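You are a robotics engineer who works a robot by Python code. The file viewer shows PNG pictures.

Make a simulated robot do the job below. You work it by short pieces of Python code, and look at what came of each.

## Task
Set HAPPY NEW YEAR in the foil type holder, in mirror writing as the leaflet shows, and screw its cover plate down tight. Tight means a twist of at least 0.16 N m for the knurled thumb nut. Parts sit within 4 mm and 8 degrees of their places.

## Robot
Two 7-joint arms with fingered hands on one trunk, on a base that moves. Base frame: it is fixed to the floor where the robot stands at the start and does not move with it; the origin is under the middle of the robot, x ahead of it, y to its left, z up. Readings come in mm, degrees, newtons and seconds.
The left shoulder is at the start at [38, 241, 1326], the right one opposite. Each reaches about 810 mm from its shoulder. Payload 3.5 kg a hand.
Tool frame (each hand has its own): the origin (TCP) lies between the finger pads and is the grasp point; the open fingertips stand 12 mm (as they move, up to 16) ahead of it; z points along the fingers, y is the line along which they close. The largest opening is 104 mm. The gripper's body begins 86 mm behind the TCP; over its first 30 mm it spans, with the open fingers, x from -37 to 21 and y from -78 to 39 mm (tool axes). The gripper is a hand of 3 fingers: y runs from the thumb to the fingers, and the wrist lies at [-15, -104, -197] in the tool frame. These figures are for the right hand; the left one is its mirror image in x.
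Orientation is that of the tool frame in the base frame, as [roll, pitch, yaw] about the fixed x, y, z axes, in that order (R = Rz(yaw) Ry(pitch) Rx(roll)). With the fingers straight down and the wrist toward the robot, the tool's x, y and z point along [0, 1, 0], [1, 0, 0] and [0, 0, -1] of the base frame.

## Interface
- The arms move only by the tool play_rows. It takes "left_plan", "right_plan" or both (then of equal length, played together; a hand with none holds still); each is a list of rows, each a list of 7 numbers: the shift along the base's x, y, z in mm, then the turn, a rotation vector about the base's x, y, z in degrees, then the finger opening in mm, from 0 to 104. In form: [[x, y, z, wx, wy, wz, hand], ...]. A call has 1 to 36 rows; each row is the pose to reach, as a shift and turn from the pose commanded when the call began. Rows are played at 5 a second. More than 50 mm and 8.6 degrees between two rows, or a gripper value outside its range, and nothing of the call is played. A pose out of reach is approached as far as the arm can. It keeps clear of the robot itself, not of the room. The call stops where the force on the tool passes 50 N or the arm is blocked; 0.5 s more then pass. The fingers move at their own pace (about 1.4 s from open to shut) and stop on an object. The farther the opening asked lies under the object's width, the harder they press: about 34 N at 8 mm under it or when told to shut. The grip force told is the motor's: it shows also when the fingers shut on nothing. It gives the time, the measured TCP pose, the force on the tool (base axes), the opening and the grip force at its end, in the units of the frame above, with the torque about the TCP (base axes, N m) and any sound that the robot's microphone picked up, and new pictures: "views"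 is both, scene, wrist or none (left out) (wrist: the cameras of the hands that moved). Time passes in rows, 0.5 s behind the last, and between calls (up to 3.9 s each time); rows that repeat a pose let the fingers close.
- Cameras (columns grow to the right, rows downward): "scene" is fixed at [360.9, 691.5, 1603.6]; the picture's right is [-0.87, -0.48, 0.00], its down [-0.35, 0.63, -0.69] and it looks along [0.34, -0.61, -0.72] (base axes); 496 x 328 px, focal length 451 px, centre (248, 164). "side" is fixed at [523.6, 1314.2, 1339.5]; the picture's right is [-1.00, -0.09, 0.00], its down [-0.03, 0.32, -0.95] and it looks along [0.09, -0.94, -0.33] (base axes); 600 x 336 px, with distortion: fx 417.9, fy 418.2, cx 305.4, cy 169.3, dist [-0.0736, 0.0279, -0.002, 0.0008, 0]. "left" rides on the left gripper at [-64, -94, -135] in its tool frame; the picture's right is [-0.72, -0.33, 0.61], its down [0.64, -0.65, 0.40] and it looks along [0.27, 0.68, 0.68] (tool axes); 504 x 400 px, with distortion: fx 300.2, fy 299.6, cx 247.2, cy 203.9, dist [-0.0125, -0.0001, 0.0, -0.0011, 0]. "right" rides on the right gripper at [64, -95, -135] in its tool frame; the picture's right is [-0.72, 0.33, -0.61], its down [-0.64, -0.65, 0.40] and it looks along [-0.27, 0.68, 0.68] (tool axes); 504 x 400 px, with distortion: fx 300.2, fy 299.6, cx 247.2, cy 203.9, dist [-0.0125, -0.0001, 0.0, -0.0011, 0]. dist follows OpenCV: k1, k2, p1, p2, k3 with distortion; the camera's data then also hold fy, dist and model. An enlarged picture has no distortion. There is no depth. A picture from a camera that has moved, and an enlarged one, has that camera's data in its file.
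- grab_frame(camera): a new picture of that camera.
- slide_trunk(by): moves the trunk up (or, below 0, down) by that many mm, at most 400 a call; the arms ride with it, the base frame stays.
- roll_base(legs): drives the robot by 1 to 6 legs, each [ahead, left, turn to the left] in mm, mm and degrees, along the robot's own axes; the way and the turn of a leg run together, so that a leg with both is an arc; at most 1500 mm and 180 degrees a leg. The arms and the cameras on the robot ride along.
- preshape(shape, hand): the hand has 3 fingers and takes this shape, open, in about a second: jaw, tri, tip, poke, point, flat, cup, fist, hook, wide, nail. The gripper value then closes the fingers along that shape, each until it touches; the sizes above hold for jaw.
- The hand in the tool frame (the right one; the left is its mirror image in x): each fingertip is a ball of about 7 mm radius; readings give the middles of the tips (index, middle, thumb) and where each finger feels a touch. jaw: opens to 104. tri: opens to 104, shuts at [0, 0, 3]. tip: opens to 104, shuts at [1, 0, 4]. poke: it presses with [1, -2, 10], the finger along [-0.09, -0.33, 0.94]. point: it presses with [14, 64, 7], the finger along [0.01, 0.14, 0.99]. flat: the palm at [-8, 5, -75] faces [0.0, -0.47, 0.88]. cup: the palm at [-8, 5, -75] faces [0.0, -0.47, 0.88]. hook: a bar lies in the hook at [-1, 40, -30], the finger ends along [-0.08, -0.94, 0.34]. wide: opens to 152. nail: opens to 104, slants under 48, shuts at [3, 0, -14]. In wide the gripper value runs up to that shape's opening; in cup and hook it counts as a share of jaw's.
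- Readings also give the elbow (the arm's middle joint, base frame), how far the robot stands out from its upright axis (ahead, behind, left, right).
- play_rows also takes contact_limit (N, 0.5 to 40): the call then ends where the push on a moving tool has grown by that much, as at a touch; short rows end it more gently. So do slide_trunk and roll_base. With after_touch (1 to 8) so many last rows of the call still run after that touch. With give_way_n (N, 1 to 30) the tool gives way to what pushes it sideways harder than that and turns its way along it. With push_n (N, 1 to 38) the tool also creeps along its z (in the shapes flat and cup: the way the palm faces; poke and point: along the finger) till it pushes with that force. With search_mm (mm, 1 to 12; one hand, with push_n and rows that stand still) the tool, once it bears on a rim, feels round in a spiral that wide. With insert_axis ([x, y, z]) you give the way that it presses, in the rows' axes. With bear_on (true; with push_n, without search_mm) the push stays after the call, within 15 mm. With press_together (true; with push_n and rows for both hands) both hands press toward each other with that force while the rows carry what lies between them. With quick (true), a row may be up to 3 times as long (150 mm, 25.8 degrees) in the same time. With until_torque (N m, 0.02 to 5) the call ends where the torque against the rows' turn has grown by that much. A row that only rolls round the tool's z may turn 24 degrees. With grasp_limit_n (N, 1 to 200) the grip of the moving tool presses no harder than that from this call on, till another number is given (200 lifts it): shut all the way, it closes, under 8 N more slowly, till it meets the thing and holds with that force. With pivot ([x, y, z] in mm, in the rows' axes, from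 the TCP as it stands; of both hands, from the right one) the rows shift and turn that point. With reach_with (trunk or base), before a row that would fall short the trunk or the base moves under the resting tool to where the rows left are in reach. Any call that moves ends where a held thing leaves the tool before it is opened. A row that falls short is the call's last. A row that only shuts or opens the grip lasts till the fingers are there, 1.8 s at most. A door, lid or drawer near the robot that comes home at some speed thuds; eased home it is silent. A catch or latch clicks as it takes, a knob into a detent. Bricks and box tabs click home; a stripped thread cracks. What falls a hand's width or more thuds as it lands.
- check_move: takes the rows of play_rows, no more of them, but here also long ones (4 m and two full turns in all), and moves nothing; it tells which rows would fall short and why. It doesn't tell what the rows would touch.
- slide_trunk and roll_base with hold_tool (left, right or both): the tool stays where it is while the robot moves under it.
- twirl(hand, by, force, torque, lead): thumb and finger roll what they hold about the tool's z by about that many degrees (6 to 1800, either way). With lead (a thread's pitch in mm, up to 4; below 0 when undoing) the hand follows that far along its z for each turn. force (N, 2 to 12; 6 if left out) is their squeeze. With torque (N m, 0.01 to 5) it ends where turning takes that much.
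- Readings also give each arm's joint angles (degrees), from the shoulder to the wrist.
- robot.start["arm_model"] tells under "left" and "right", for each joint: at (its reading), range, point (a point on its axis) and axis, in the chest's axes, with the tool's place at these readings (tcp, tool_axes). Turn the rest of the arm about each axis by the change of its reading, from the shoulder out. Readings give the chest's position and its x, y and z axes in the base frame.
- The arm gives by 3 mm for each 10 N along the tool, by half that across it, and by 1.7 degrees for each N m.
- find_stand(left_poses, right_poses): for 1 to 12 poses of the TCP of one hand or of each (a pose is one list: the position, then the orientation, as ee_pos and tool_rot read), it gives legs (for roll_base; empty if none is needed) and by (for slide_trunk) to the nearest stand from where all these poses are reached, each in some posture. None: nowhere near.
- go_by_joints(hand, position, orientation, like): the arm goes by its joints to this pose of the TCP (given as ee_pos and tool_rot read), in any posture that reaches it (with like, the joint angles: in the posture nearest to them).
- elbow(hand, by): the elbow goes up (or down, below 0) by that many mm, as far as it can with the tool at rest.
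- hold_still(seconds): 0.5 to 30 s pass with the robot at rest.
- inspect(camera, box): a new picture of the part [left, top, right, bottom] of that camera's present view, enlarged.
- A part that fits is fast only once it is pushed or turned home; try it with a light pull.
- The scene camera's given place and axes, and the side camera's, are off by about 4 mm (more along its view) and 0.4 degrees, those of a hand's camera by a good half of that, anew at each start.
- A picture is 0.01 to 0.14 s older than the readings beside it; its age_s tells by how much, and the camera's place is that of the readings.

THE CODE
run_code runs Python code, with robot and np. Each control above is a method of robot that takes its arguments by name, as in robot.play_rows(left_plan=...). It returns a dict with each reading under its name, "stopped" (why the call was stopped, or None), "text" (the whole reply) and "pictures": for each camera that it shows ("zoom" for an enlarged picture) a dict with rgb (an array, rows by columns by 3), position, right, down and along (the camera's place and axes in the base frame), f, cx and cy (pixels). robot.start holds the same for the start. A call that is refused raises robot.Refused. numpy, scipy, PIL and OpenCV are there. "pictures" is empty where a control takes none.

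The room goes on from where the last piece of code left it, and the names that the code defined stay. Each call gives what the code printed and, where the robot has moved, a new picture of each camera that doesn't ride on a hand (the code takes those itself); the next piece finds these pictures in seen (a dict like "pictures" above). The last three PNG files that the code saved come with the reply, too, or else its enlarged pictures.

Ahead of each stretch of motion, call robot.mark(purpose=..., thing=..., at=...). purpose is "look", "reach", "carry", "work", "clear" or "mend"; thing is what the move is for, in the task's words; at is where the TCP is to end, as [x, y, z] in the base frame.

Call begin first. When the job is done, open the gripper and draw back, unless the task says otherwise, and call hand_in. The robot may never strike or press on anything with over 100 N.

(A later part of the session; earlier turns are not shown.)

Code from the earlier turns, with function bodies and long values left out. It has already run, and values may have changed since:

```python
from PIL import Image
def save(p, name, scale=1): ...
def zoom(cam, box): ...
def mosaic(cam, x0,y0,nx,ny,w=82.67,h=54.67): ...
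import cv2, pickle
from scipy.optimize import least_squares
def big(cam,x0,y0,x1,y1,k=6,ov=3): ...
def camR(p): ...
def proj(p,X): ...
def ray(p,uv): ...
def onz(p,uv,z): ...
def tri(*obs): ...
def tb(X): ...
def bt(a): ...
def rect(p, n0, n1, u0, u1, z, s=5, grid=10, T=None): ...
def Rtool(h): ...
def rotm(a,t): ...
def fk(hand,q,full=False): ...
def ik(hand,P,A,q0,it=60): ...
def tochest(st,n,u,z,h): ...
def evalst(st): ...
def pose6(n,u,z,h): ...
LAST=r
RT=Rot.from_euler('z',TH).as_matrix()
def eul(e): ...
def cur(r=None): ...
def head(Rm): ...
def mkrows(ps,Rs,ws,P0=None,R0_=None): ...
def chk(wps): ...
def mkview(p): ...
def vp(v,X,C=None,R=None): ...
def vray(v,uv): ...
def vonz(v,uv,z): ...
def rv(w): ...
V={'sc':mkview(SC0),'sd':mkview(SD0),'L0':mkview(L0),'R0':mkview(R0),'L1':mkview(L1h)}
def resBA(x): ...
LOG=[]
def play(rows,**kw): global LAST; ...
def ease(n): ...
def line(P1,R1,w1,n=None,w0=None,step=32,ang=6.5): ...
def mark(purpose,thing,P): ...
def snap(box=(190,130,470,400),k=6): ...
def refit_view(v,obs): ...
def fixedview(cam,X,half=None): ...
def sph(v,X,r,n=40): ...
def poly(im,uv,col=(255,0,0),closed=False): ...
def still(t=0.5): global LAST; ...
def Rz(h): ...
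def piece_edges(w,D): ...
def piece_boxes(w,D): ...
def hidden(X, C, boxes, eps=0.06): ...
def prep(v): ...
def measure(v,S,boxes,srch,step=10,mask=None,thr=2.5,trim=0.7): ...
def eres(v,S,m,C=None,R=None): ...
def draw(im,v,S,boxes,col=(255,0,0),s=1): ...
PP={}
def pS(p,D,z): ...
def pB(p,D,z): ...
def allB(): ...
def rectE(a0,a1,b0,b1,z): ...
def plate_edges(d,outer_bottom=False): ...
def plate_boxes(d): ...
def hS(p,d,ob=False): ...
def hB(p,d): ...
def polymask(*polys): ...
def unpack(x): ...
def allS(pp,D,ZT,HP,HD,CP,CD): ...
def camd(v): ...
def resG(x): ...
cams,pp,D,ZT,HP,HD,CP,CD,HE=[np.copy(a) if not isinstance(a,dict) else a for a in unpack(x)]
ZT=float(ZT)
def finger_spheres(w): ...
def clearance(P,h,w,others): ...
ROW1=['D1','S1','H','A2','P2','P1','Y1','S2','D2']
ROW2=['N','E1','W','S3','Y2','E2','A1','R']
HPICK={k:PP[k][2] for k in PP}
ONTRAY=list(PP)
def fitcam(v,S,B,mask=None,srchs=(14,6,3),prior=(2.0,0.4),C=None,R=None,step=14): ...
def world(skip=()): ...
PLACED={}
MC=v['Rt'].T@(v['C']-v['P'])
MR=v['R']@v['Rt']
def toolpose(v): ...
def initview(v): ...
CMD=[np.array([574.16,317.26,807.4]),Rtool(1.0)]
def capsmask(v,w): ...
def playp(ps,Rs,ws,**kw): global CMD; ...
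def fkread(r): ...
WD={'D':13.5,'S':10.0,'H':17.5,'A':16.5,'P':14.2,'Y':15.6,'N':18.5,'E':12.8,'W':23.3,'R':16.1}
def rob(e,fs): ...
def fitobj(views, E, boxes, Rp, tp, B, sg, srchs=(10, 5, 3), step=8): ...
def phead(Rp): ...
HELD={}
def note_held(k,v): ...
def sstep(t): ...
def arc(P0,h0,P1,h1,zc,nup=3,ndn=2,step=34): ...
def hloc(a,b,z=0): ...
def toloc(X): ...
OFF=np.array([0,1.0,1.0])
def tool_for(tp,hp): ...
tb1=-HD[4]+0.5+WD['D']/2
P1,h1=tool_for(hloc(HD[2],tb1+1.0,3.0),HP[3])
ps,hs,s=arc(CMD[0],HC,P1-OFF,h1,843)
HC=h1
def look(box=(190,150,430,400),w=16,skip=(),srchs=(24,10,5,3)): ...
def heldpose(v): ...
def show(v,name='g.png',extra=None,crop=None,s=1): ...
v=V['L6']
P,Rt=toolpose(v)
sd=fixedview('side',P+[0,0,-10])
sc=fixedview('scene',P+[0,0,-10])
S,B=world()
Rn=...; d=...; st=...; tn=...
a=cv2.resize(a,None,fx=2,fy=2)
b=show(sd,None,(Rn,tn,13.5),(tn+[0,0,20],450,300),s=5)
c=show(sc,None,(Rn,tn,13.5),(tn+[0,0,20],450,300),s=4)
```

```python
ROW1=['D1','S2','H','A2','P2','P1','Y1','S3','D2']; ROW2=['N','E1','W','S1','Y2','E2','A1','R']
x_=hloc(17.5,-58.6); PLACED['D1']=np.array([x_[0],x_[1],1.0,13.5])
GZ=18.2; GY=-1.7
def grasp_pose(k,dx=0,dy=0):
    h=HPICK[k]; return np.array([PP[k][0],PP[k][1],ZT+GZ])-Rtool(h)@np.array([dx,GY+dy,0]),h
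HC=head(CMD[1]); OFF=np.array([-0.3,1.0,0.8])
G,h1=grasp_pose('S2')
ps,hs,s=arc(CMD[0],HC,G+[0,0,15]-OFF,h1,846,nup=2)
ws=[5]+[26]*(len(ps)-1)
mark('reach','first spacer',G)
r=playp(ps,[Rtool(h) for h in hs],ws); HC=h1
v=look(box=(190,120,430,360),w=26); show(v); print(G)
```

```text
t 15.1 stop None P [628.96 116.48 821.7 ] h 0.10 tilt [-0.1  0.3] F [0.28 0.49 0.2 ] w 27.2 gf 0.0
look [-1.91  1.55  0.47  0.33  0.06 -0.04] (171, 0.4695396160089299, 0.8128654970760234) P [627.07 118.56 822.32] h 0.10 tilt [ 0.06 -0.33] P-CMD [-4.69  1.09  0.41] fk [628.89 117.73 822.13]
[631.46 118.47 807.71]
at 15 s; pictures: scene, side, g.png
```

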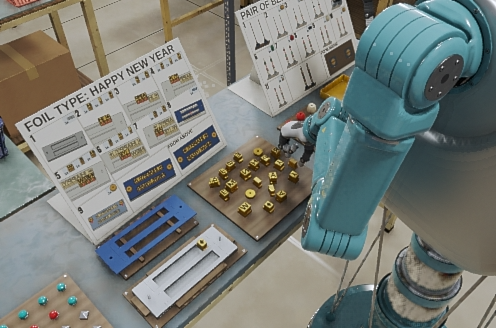

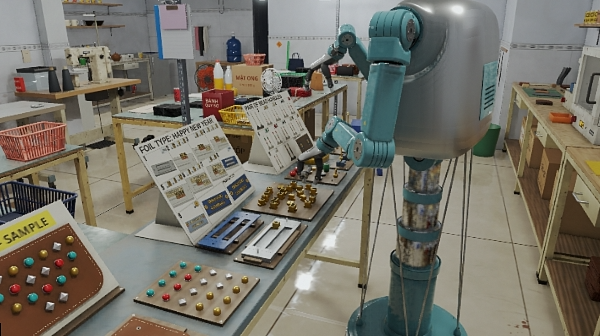

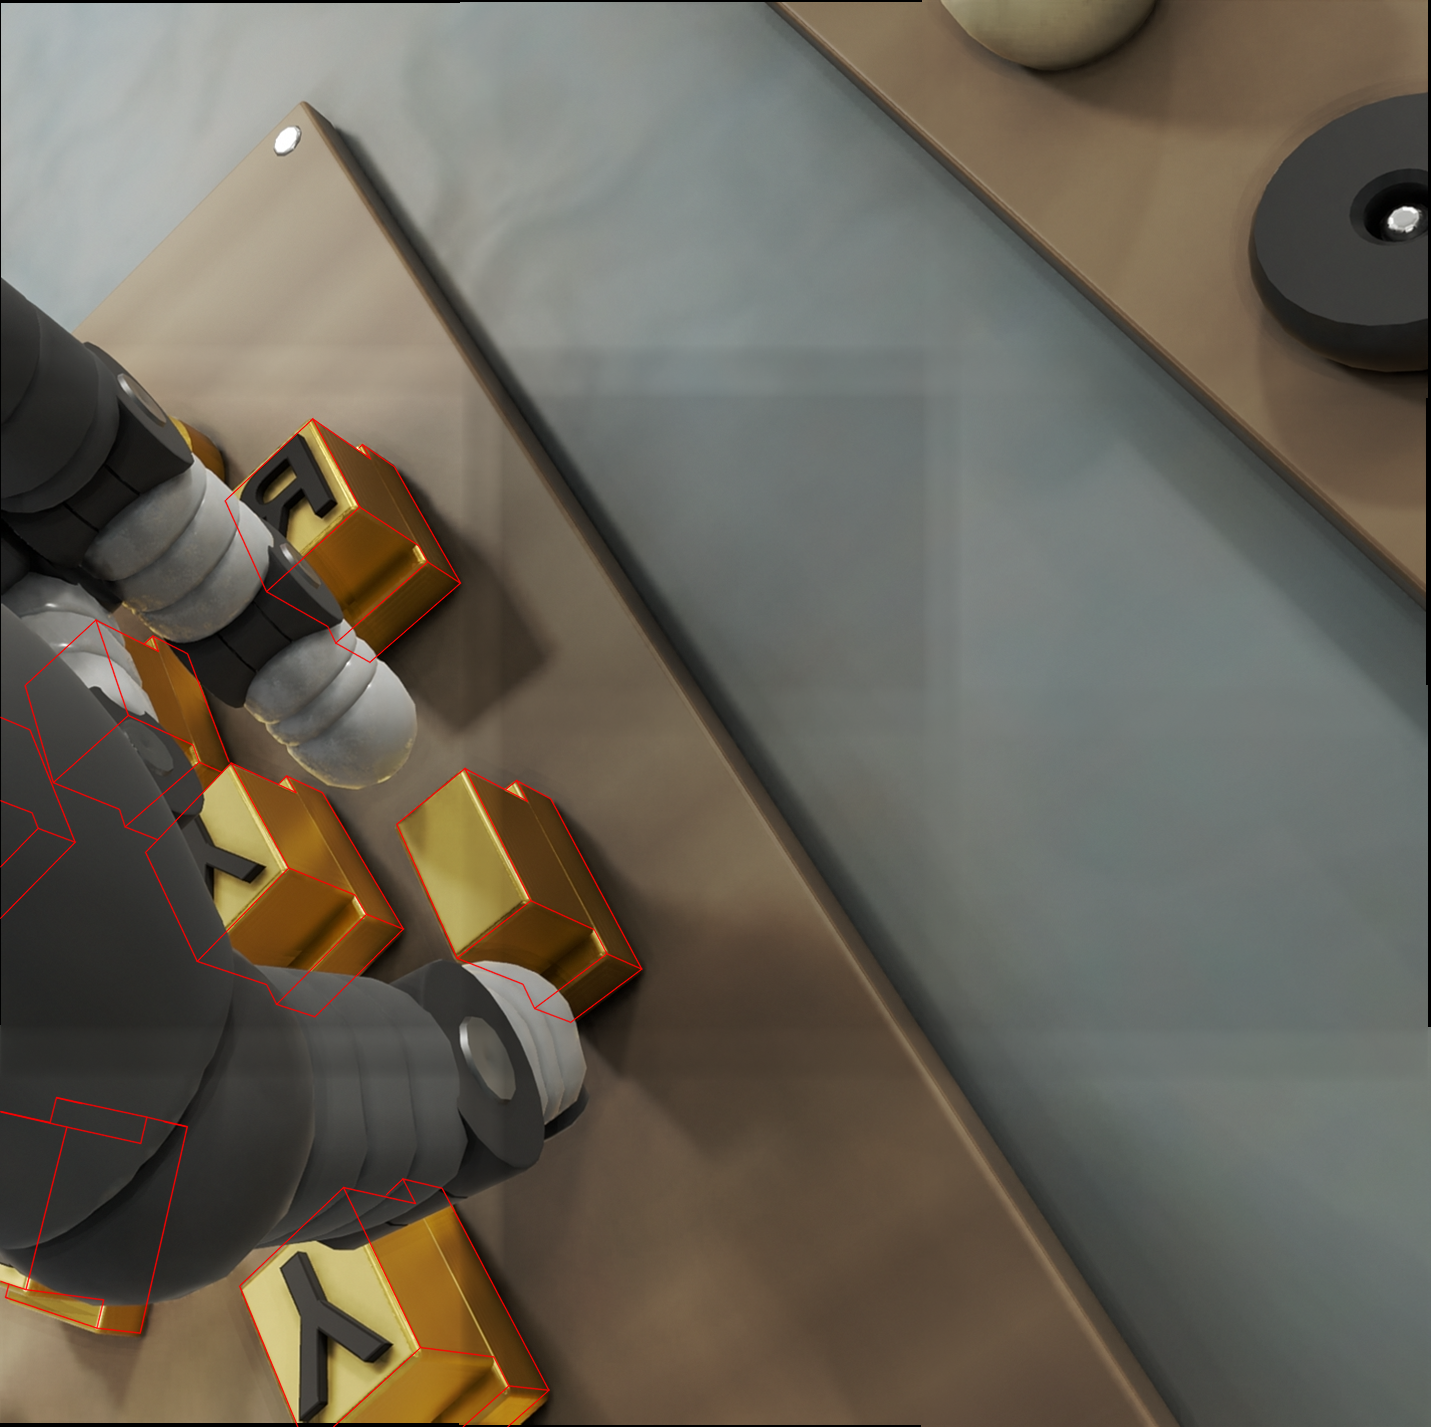

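```python
def step_to(v,Pt,ht,w,n=2,gain=1.0,extra=np.zeros(3),**kw):
    global HC
    P,Rt=toolpose(v); dP=(Pt-P)*gain+extra; dh=(ht-head(Rt)+180)%360-180
    t=ease(n); ps=[CMD[0]+dP*np.array([min(1,a*1.7),min(1,a*1.7),a]) for a in t]; Rs=[Rz(dh*min(1,a*1.7))@CMD[1] for a in t]
    r=playp(ps,Rs,[w]*n,**kw); HC=HC+((head(CMD[1])-HC+180)%360-180); return r
r=step_to(v,G,h1,26,n=3,extra=np.array([-1.0,0,0]))
v=look(box=(190,120,430,360),w=26); print(G, r['left_fingertips'])
show(v,crop=(G,400,400));
```

```text
t 16.0 stop None P [633.79 117.79 805.6 ] h 0.10 tilt [-0.1  0.1] F [-0.18  0.68 -0.4 ] w 27.2 gf 0.0
look [-0.79  0.88  0.93  0.44 -0.07 -0.03] (139, 0.402075294347264, 0.8489208633093526) P [632.25 118.52 807.42] h 0.05 tilt [-0.07 -0.44] P-CMD [-2.91  1.15  0.12] fk [633.24 118.63 807.11]
[631.46 118.47 807.71] [[0.8, 19.2, 3.8], [9.1, -3.7, -46.9], [-0.2, -20.3, 3.3]]
at 16 s; pictures: scene, side, g.png
```

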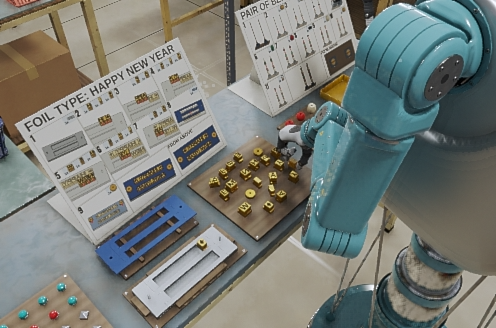

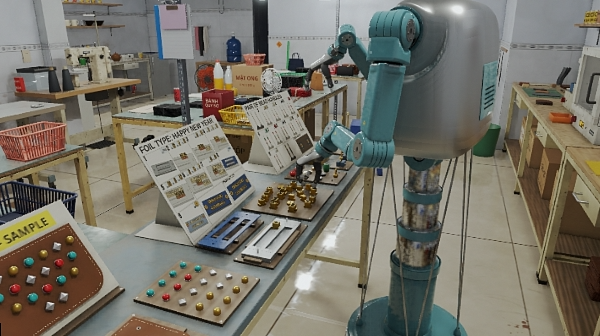

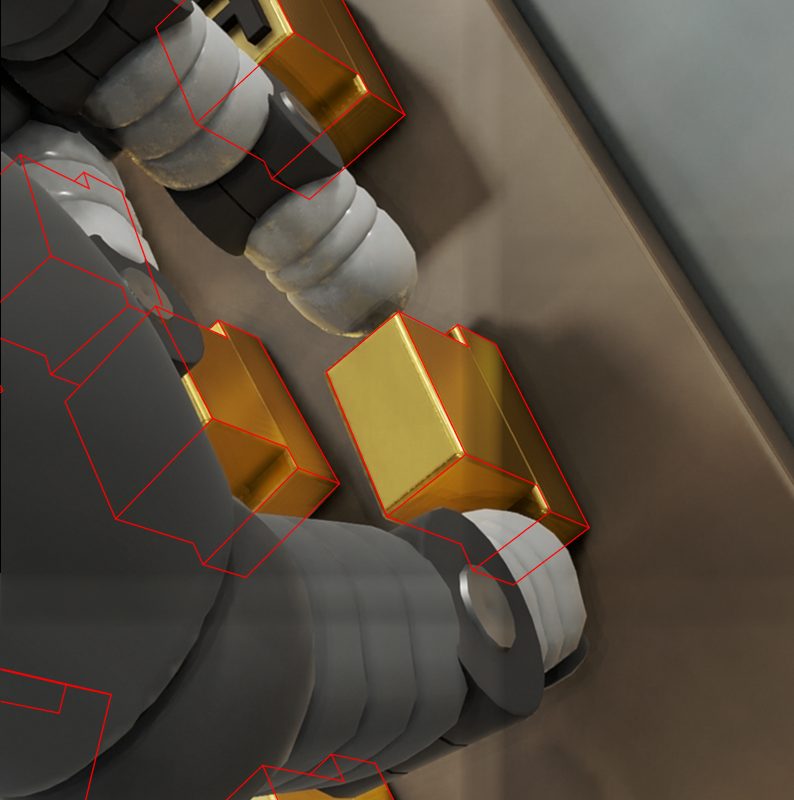

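```python
p=CMD[0]+[-1.6,0,0.2]
r=playp([p,p],[CMD[1]]*2,[26,0],grasp_limit_n=5)
print(r['left_fingertips'],r.get('left_touch'))
v=look(box=(190,150,400,360),w=16,skip=['S2']); Va=v
Rn,tn=note_held('S2',v); ONTRAY.remove('S2'); H0=dict(HELD)
a=show(v,None,(Rn,tn,10),(tn+[0,0,12],300,300))
def track(v,sg=(0.6,0.6,2,3,3,3),srchs=(30,12,5,3)):
    k=HELD['k']; w=PP[k][3]; Rp,tp=heldpose(v); S,B=world()
    Rn,tn,d,st=fitobj([(v,capsmask(v,15),1)],piece_edges(w,D),piece_boxes(w,D),Rp,tp,B,sg,srchs=srchs)
    print('track',d,st); return Rn,tn
mark('carry','first spacer',hloc(HD[2],-46.5,11))
ps=[CMD[0]+[0,0,z] for z in (5,12)]
r=playp(ps,[CMD[1]]*2,[0,0]); print(r['left_fingertips'],r.get('left_touch'))
v=look(box=(190,150,400,360),w=16); Vb=v
Rn,tn=track(v)
b=show(v,None,(*heldpose(v),10),(heldpose(v)[1]+[0,0,12],300,300))
Image.fromarray(np.hstack([a,b])).resize((1800,900),Image.LANCZOS).save('g.png')
```

```text
t 17.3 stop None P [631.56 118.74 805.7 ] h 0.10 tilt [-0.1  0.2] F [ 0.24  0.27 -0.2 ] w 17.6 gf 4.9
[[-0.4, 13.9, 3.3], [9.0, -3.1, -49.3], [-0.2, -15.3, 2.2]] [[0.0, 9.7, 2.7], None, [-0.8, -9.2, 3.1]]
look [-0.79 -0.04  0.26  0.25 -0.09 -0.05] (102, 0.49836112099953755, 0.8235294117647058) P [630.77 118.88 806.82] h 0.07 tilt [-0.09 -0.25] P-CMD [-2.79  1.51 -0.68] fk [631.84 119.43 807.  ]
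held S2 moved [-0.36  0.09 -0.    0.18  0.06  0.32] [(78, 0.48)] in tool [-0.22 -1.35 17.32] rot [-0.03  0.43 -0.32]
t 18.1 stop None P [633.63 118.37 817.7 ] h 0.00 tilt [-0.1  0.1] F [-0.05  1.33 -0.8 ] w 15.9 gf 5.0
[[-0.1, 15.6, 3.7], [7.8, -3.4, -55.8], [-0.2, -14.1, 2.6]] [[-1.2, 9.8, 3.8], None, [-0.1, -8.1, 2.9]]
look [ 0.09  0.47  0.32  0.24 -0.22 -0.03] (137, 0.6647904855945903, 0.7007299270072993) P [631.98 119.28 818.17] h 0.05 tilt [-0.22 -0.24] P-CMD [-1.58  1.9  -1.33] fk [632.45 119.31 818.49]
track [ 0.07 -0.57  1.03 -0.09  0.12 -0.43] [(80, 0.55)]
at 18 s; pictures: scene, side, g.png
```

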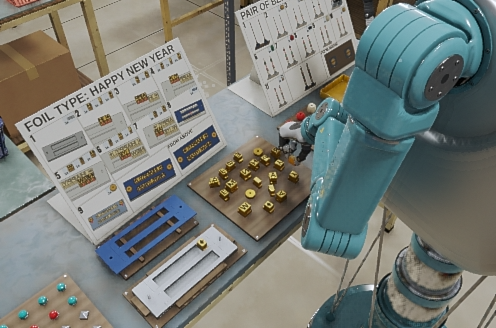

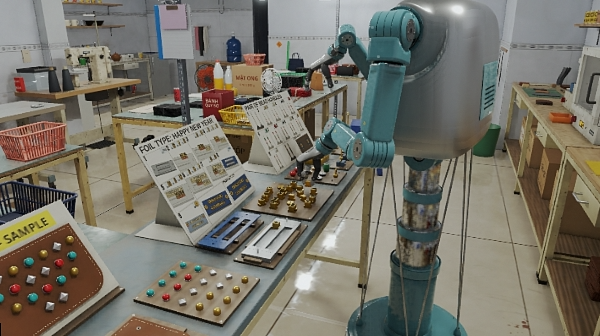

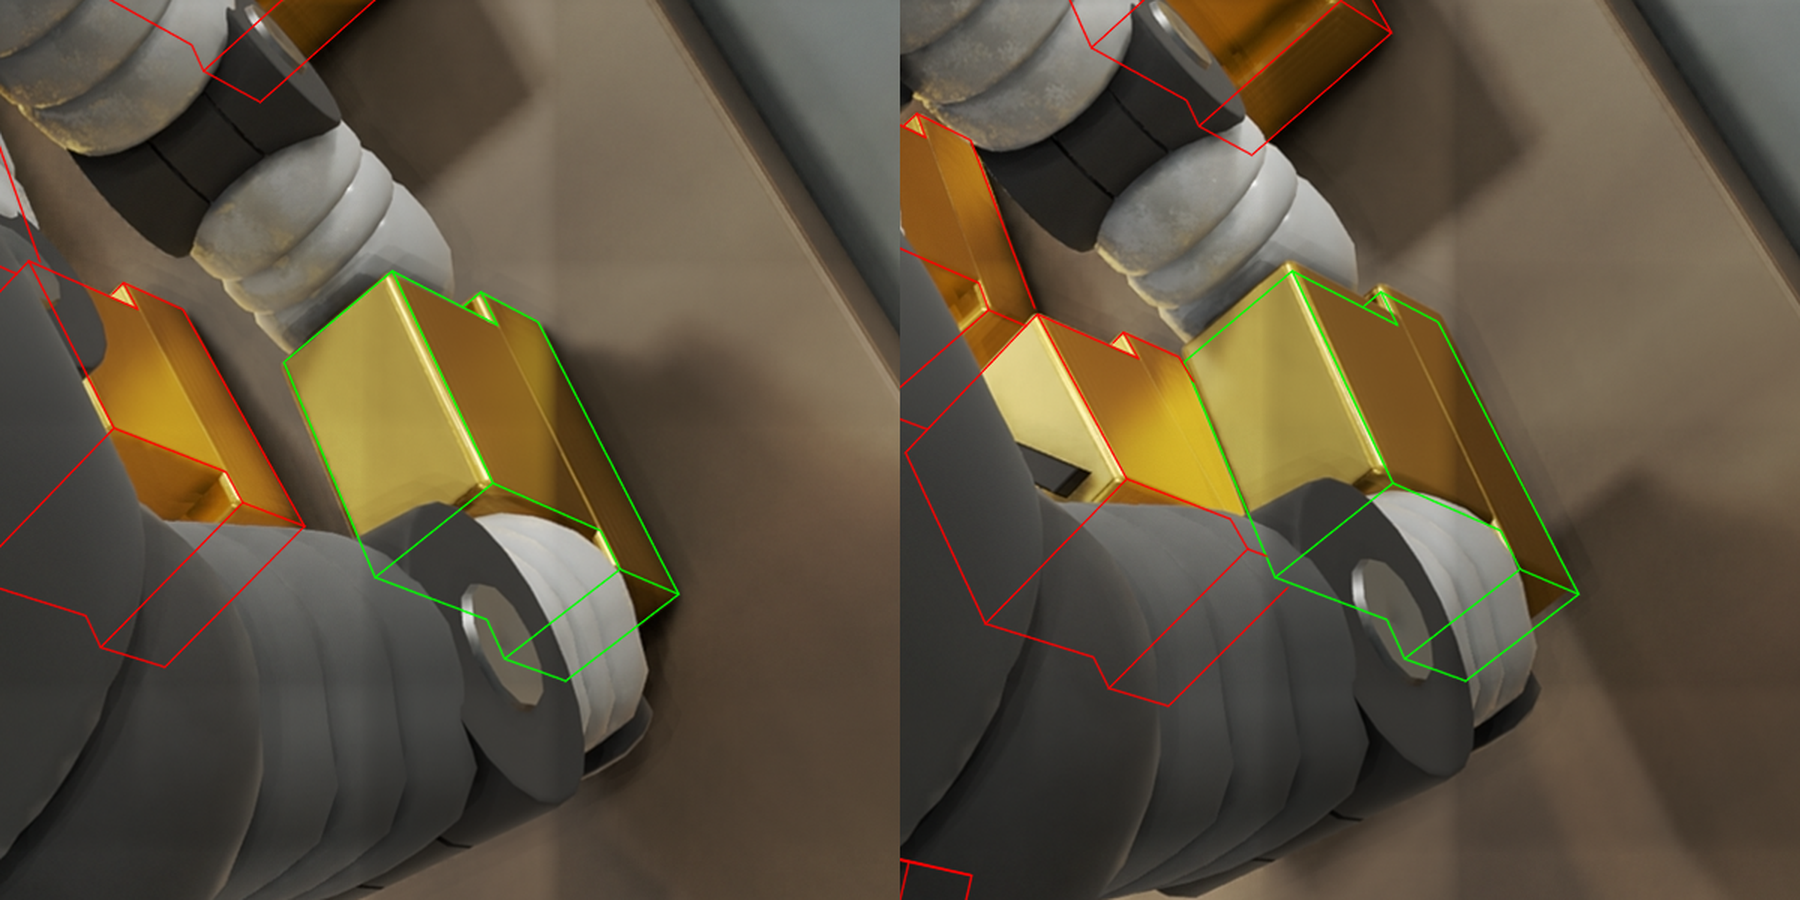

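```python
def inhand(v,Rn,tn):
    P,Rt=toolpose(v); R_=Rt.T@Rn; t=Rt.T@(tn-P)
    return R_,t,np.degrees(cv2.Rodrigues(R_@Rtool(0)@(np.eye(3) if R_[1,0]>0 else Rz(180)))[0].ravel())
Rn,tn=track(Vb,sg=(2,2,2,3,3,3)); print(inhand(Vb,Rn,tn)[1:])
still(0.8); print(LAST.get('left_touch'))
v=look(box=(190,150,400,360),w=16); Vc=v
Rn,tn=track(v,sg=(2,2,2,3,3,3)); print(inhand(v,Rn,tn)[1:])
a=show(Vb,None,(*heldpose(Vb),10),(heldpose(Vb)[1]+[0,0,12],300,300))
b=show(v,None,(*heldpose(v),10),(heldpose(v)[1]+[0,0,12],300,300))
Image.fromarray(np.hstack([a,b])).resize((1800,900),Image.LANCZOS).save('g.png')
sd=fixedview('side',tn+[0,0,15]); show(sd,'f.png',(Rn,tn,10),(tn+[0,0,20],450,300),s=6);
```

```text
track [-1.31 -1.31  2.75  0.54  0.38 -0.88] [(79, 0.33)]
(array([-1.47, -2.73, 14.59]), array([0.35, 0.97, 0.56]))
still P [633.8  118.52 817.6 ] h 0.10 tilt [-0.1  0.2] F [0.07 0.12 0.9 ] w 15.9 gf 5.3 [[-0.1, 15.6, 3.7], [7.8, -3.4, -55.8], [-0.2, -14.1, 2.6]]
[[-0.8, 10.6, 3.3], None, [0.2, -7.8, 2.6]]
look [-0.47  0.66  0.09  0.18 -0.21 -0.06] (137, 0.6775879489116612, 0.6861313868613139) P [632.27 119.42 818.6 ] h 0.08 tilt [-0.21 -0.18] P-CMD [-1.29  2.04 -0.9 ] fk [633.31 119.09 819.06]
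track [-0.31 -0.77  1.47 -0.05  1.   -0.24] [(80, 0.47)]
(array([-1.01, -1.82, 15.85]), array([ 0.97,  0.39, -0.07]))
at 19 s; pictures: scene, side, g.png, f.png
```

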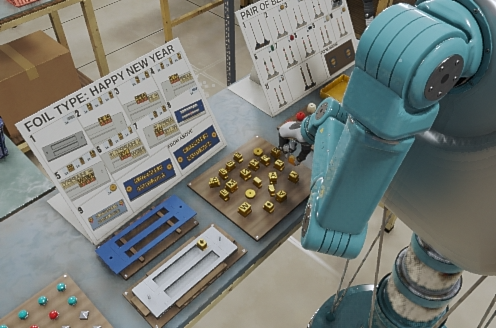

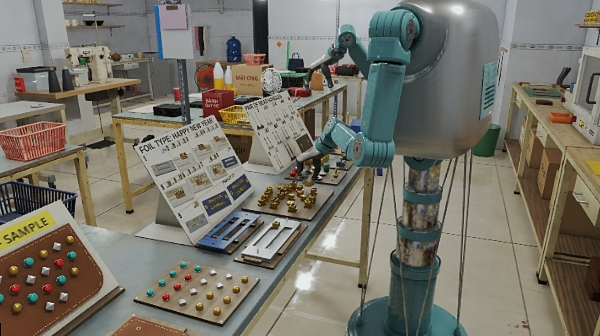

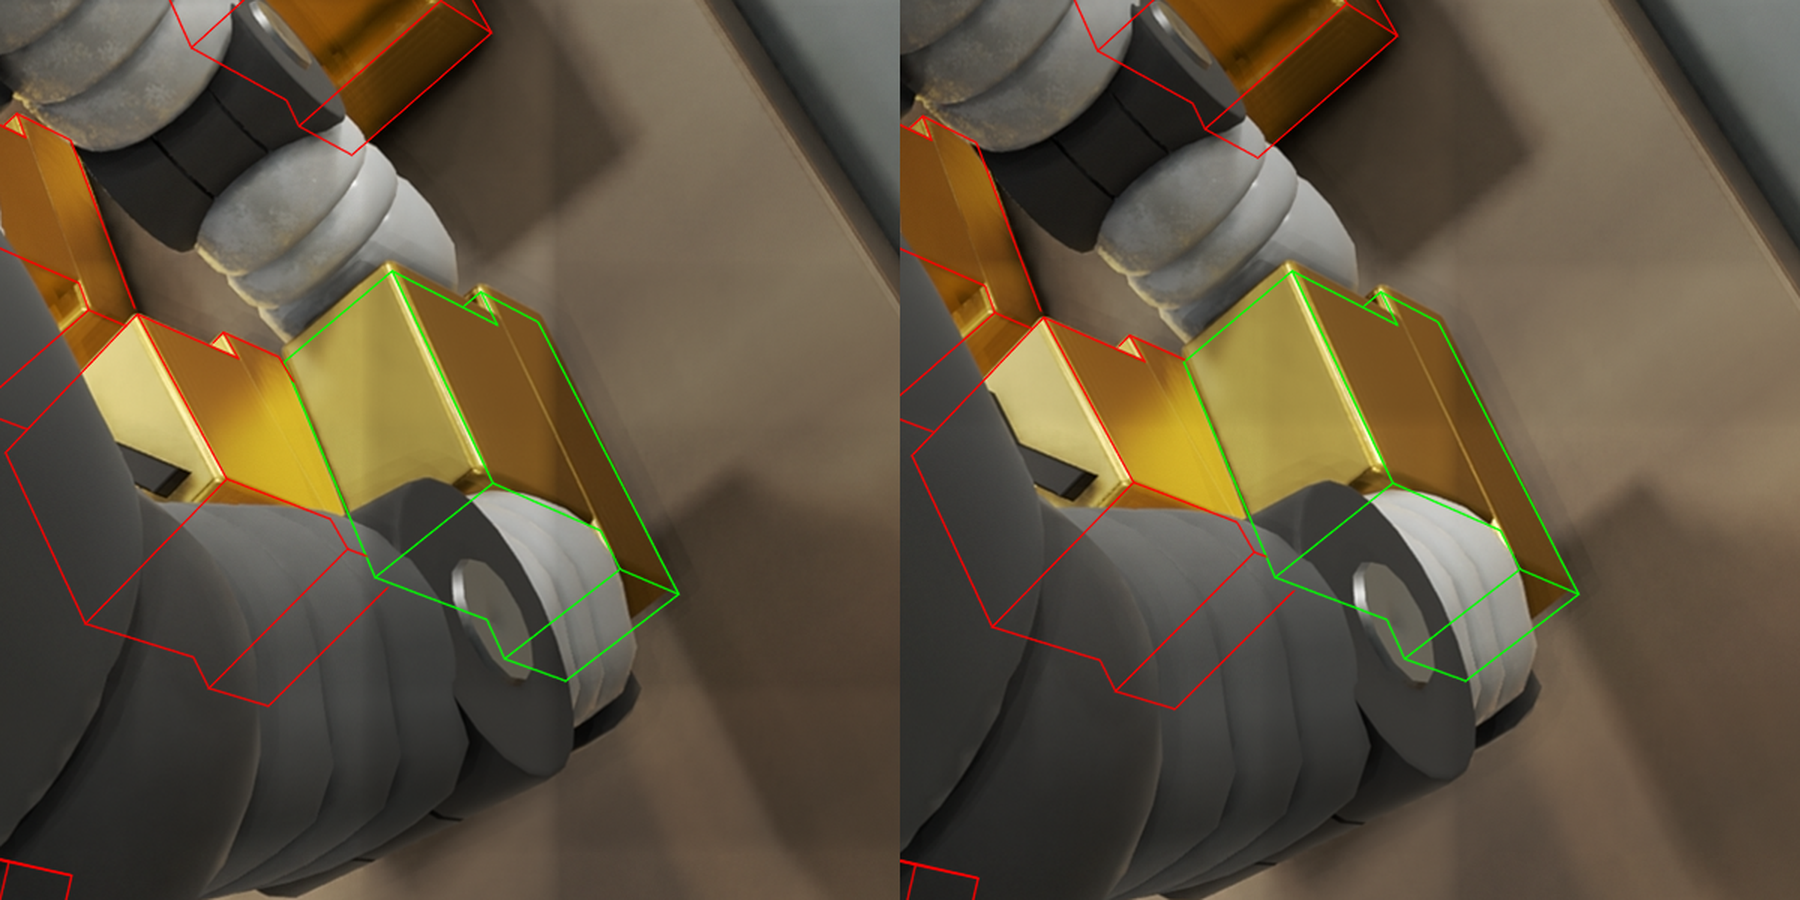

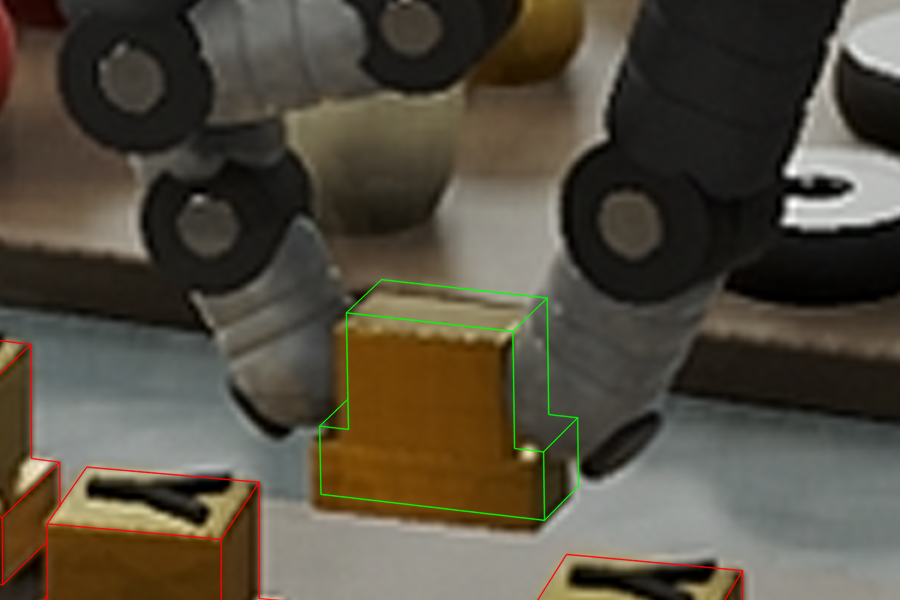

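```python
def nofing(v,P,Rt,w=15):
    sp=[(c,r_+0.3) for c,r_ in finger_spheres(w)]
    def m(X,U):
        d=X-v['C']; L=np.linalg.norm(d,axis=1); d=d/L[:,None]; o=np.zeros(len(X),bool)
        for c,r_ in sp:
            cc=P+Rt@c-v['C']; t=np.minimum(d@cc,L); o|=np.linalg.norm(cc-d*t[:,None],axis=1)<r_
        return o
    return m
def track2(v,sg=(1,0.5,0.4,2,2,2),srchs=(20,10,5,3),update=True,name='g.png'):
    k=HELD['k']; w=PP[k][3]; Rp,tp=heldpose(v); S,B=world(); P,Rt=toolpose(v)
    sd=fixedview('side',tp+[0,0,12])
    Rn,tn,d,st=fitobj([(v,capsmask(v,15),1),(sd,nofing(sd,P,Rt),0.3)],piece_edges(w,D),piece_boxes(w,D),Rp,tp,B,sg,srchs=srchs,step=5)
    R_,t,rot=inhand(v,Rn,tn)
    if update: HELD.update(R=R_,t=t)
    print('track',d,st,'in tool',t,rot,'| local',toloc(tn),'h %.2f'%(phead(Rn)-HP[3]),'tilt',np.degrees(Rn[:2,2]))
    if name:
        a=show(v,None,(Rn,tn,w),(tn+[0,0,8],350,300)); b=show(sd,None,(Rn,tn,w),(tn+[0,0,10],330,300),s=6)
        hh=min(a.shape[0],b.shape[0]); Image.fromarray(np.hstack([a[:hh],b[:hh]])).save(name)
    v['sd']=sd
    return Rn,tn
Rn,tn=track2(v,name='f.png')
def carry(v,k,a,b,z=3.5,hp=None,zc=846,nup=2,w=0):
    global HC
    P1,h1=tool_for(hloc(a,b,z),HP[3] if hp is None else hp); h1=HTARGET.get(k,0)+((h1-HTARGET.get(k,0)+180)%360-180)
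    ps,hs,s=arc(CMD[0],HC,P1-OFF,h1,zc,nup=nup,ndn=3)
    mark('carry',NAME[k],P1+[0,0,-z-6])
    r=playp(ps,[Rtool(h) for h in hs],[w]*len(ps)); HC=h1; print(r['left_fingertips'],r.get('left_touch')); return r
HTARGET={'A2':-180}
NAME={k:{'D':'diamond type piece','S':'spacer'}.get(k[0],'type piece '+k[0]) for k in PP}
OFF=np.array([-0.9,0.8,0.4])
r=carry(v,'S2',HD[2],-58.6+6.75+5+2.5)
v=look(skip=['D1']); Rn,tn=track2(v)
```

```text
track [ 0.6  -0.26  0.27 -0.39  1.01 -0.16] [(133, 0.74), (22, 0.39)] in tool [-0.54 -0.9  17.05] [ 0.98  0.05 -0.15] | local [  37.33 -378.96    0.42] h -0.12 tilt [1.19 0.14]
t 20.8 stop stopped in row 8 (left hand): the held thing left the tool; the commanded pose is now the measured one P [627.97 250.2  844.9 ] h 0.10 tilt [-0.1  0.2] F [-0.24 -0.27  0.3 ] w 3.4 gf 0.1
time: 20.8
left_ee_pos: [671.6, 76.8, 844.9]
left_tool_rot: [-179.9, -0.2, 74.9]
left_contact_force: [-0.3, -0.2, 0.3]
left_ft_torque: [0.01, -0.02, 0.02]
left_grip_width: 3.4
left_grasp_force: 0.1
left_shape: tip
left_fingertips: [[-0.9, 9.2, 3.5], [9.2, -3.9, -48.2], [-0.1, -9.3, 3.9]]
left_joint angles: [-11.9, 33.3, -26.7, 120.2, -9.3, -68.1, 57.1]
left_elbow: [453.0, 373.2, 1069.4]
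right_ee_pos: [622.5, -281.6, 1104.7]
right_tool_rot: [-179.9, 0.0, 60.5]
right_contact_force: [-0.5, -0.5, 1.0]
right_ft_torque: [0.01, 0.0, 0.04]
right_grip_width: 103.3
right_grasp_force: 0.0
right_shape: jaw
right_fingertips: [[5.7, 58.0, 2.7], [-10.6, 58.8, 3.7], [0.3, -58.8, 2.0]]
right_joint angles: [41.4, 7.9, -34.9, 117.7, 8.1, -114.2, 38.3]
right_elbow: [344.2, -324.9, 1102.1]
left joints allow a turn about the tool's z of: [290.0, -70.0]
trunk travel left (down, up): [-421.0, 333.0]
robot x, y, heading: [262.7, 26.2, -29.4]
stands out: [541.0, 240.0, 467.0, 335.0]
chest position: [277.9, 15.1, 1326.9]
chest axes: [[0.8697, -0.4909, -0.0517], [0.4916, 0.8708, 0.0014], [0.0443, -0.0266, 0.9987]]
stopped in row 8 (left hand): the held thing left the tool; the commanded pose is now the measured one
[[-0.9, 9.2, 3.5], [9.2, -3.9, -48.2], [-0.1, -9.3, 3.9]] None
look [-1.52  1.27  0.91  0.05  0.02  0.01] (792, 0.806028107151767, 0.6805555555555556) P [625.91 252.6  846.28] h 0.09 tilt [-0.08  0.14] P-CMD [-2.06  2.4   1.38] fk [627.37 251.46 845.39]
track [-0.14 -0.33  0.47 -1.74  1.88 -3.83] [(46, 0.52), (17, 0.57)] in tool [-1.11 -1.33 16.57] [ 2.85 -1.65  3.7 ] | local [  31.41 -246.22   28.58] h -4.00 tilt [2.98 1.41]
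at 21 s; pictures: scene, side, f.png, g.png
```

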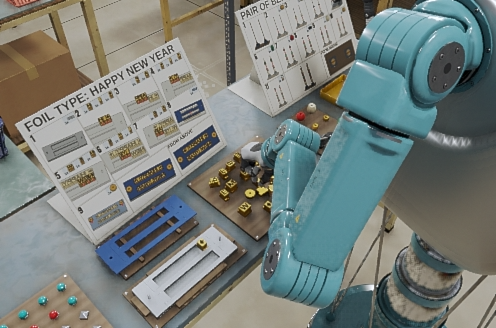

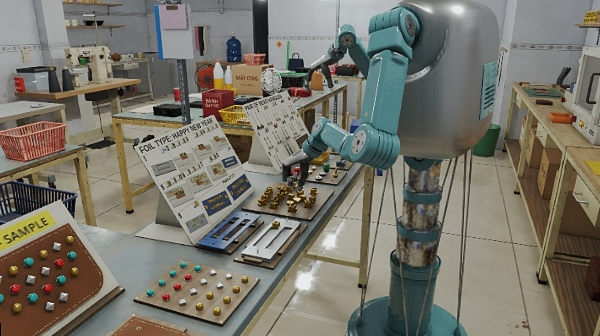

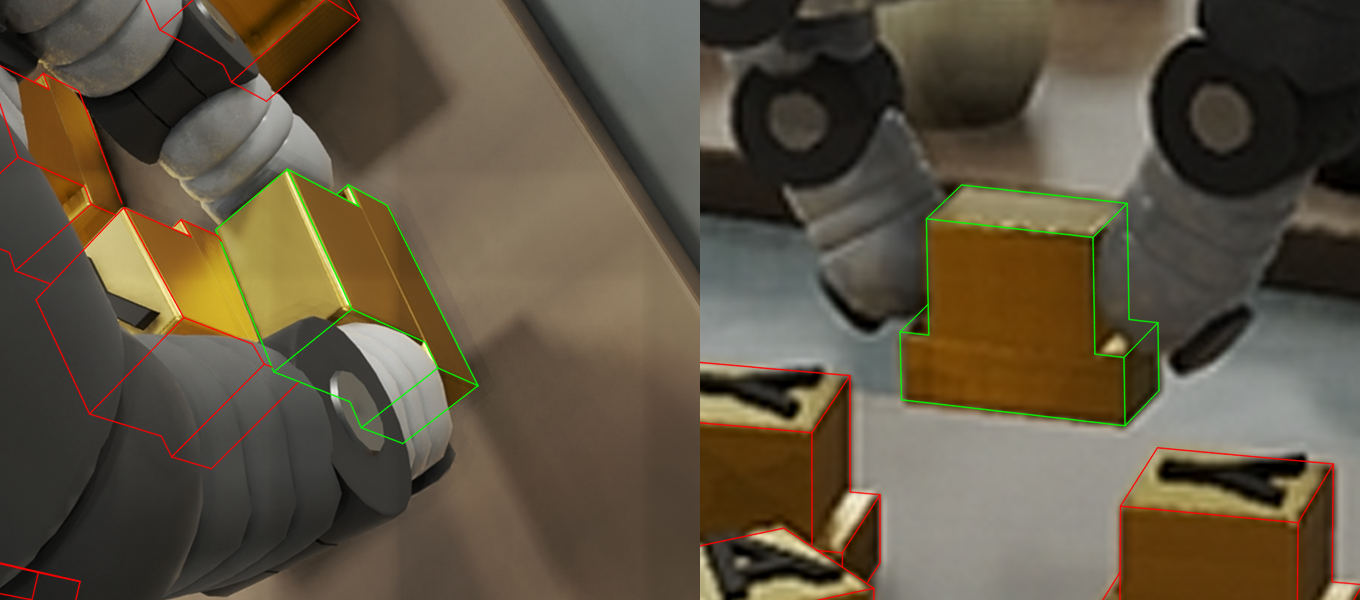

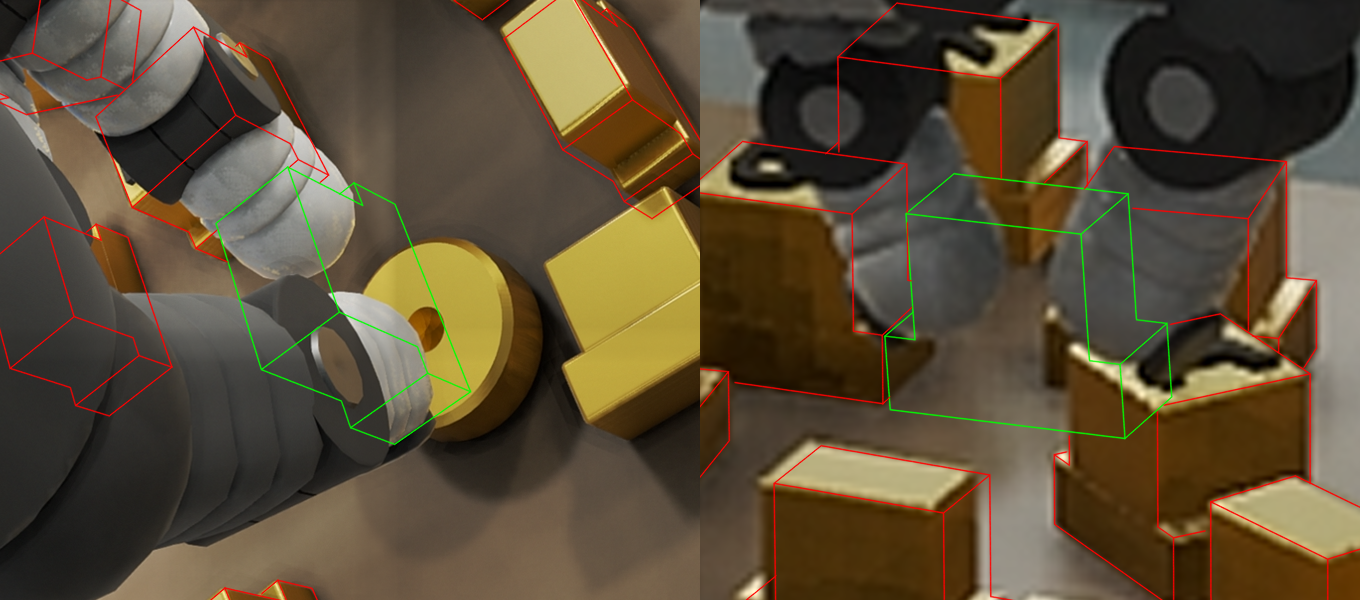

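```python
HELD.clear()
v=snap((255,60,504,330)); Vd=v; Pk=fkread(LAST); v['C']=Pk+CMD[1]@MC; v['R']=MR@CMD[1].T
print(fitcam(v,*world(),mask=capsmask(v,4),srchs=(24,10,5,3),prior=(1,.25)))
show(v,'g.png')
sd=fixedview('side',[640,230,800],half=(55,30)); show(sd,'f.png',s=2)
sc=fixedview('scene',[640,260,800],half=(55,40)); show(sc,'h.png',s=2);
```

```text
(array([-1.72,  1.94,  0.91,  0.26,  0.06,  0.02]), 869, 0.6733252228605104, 0.7433831990794016)
at 21 s; pictures: g.png, f.png, h.png
```

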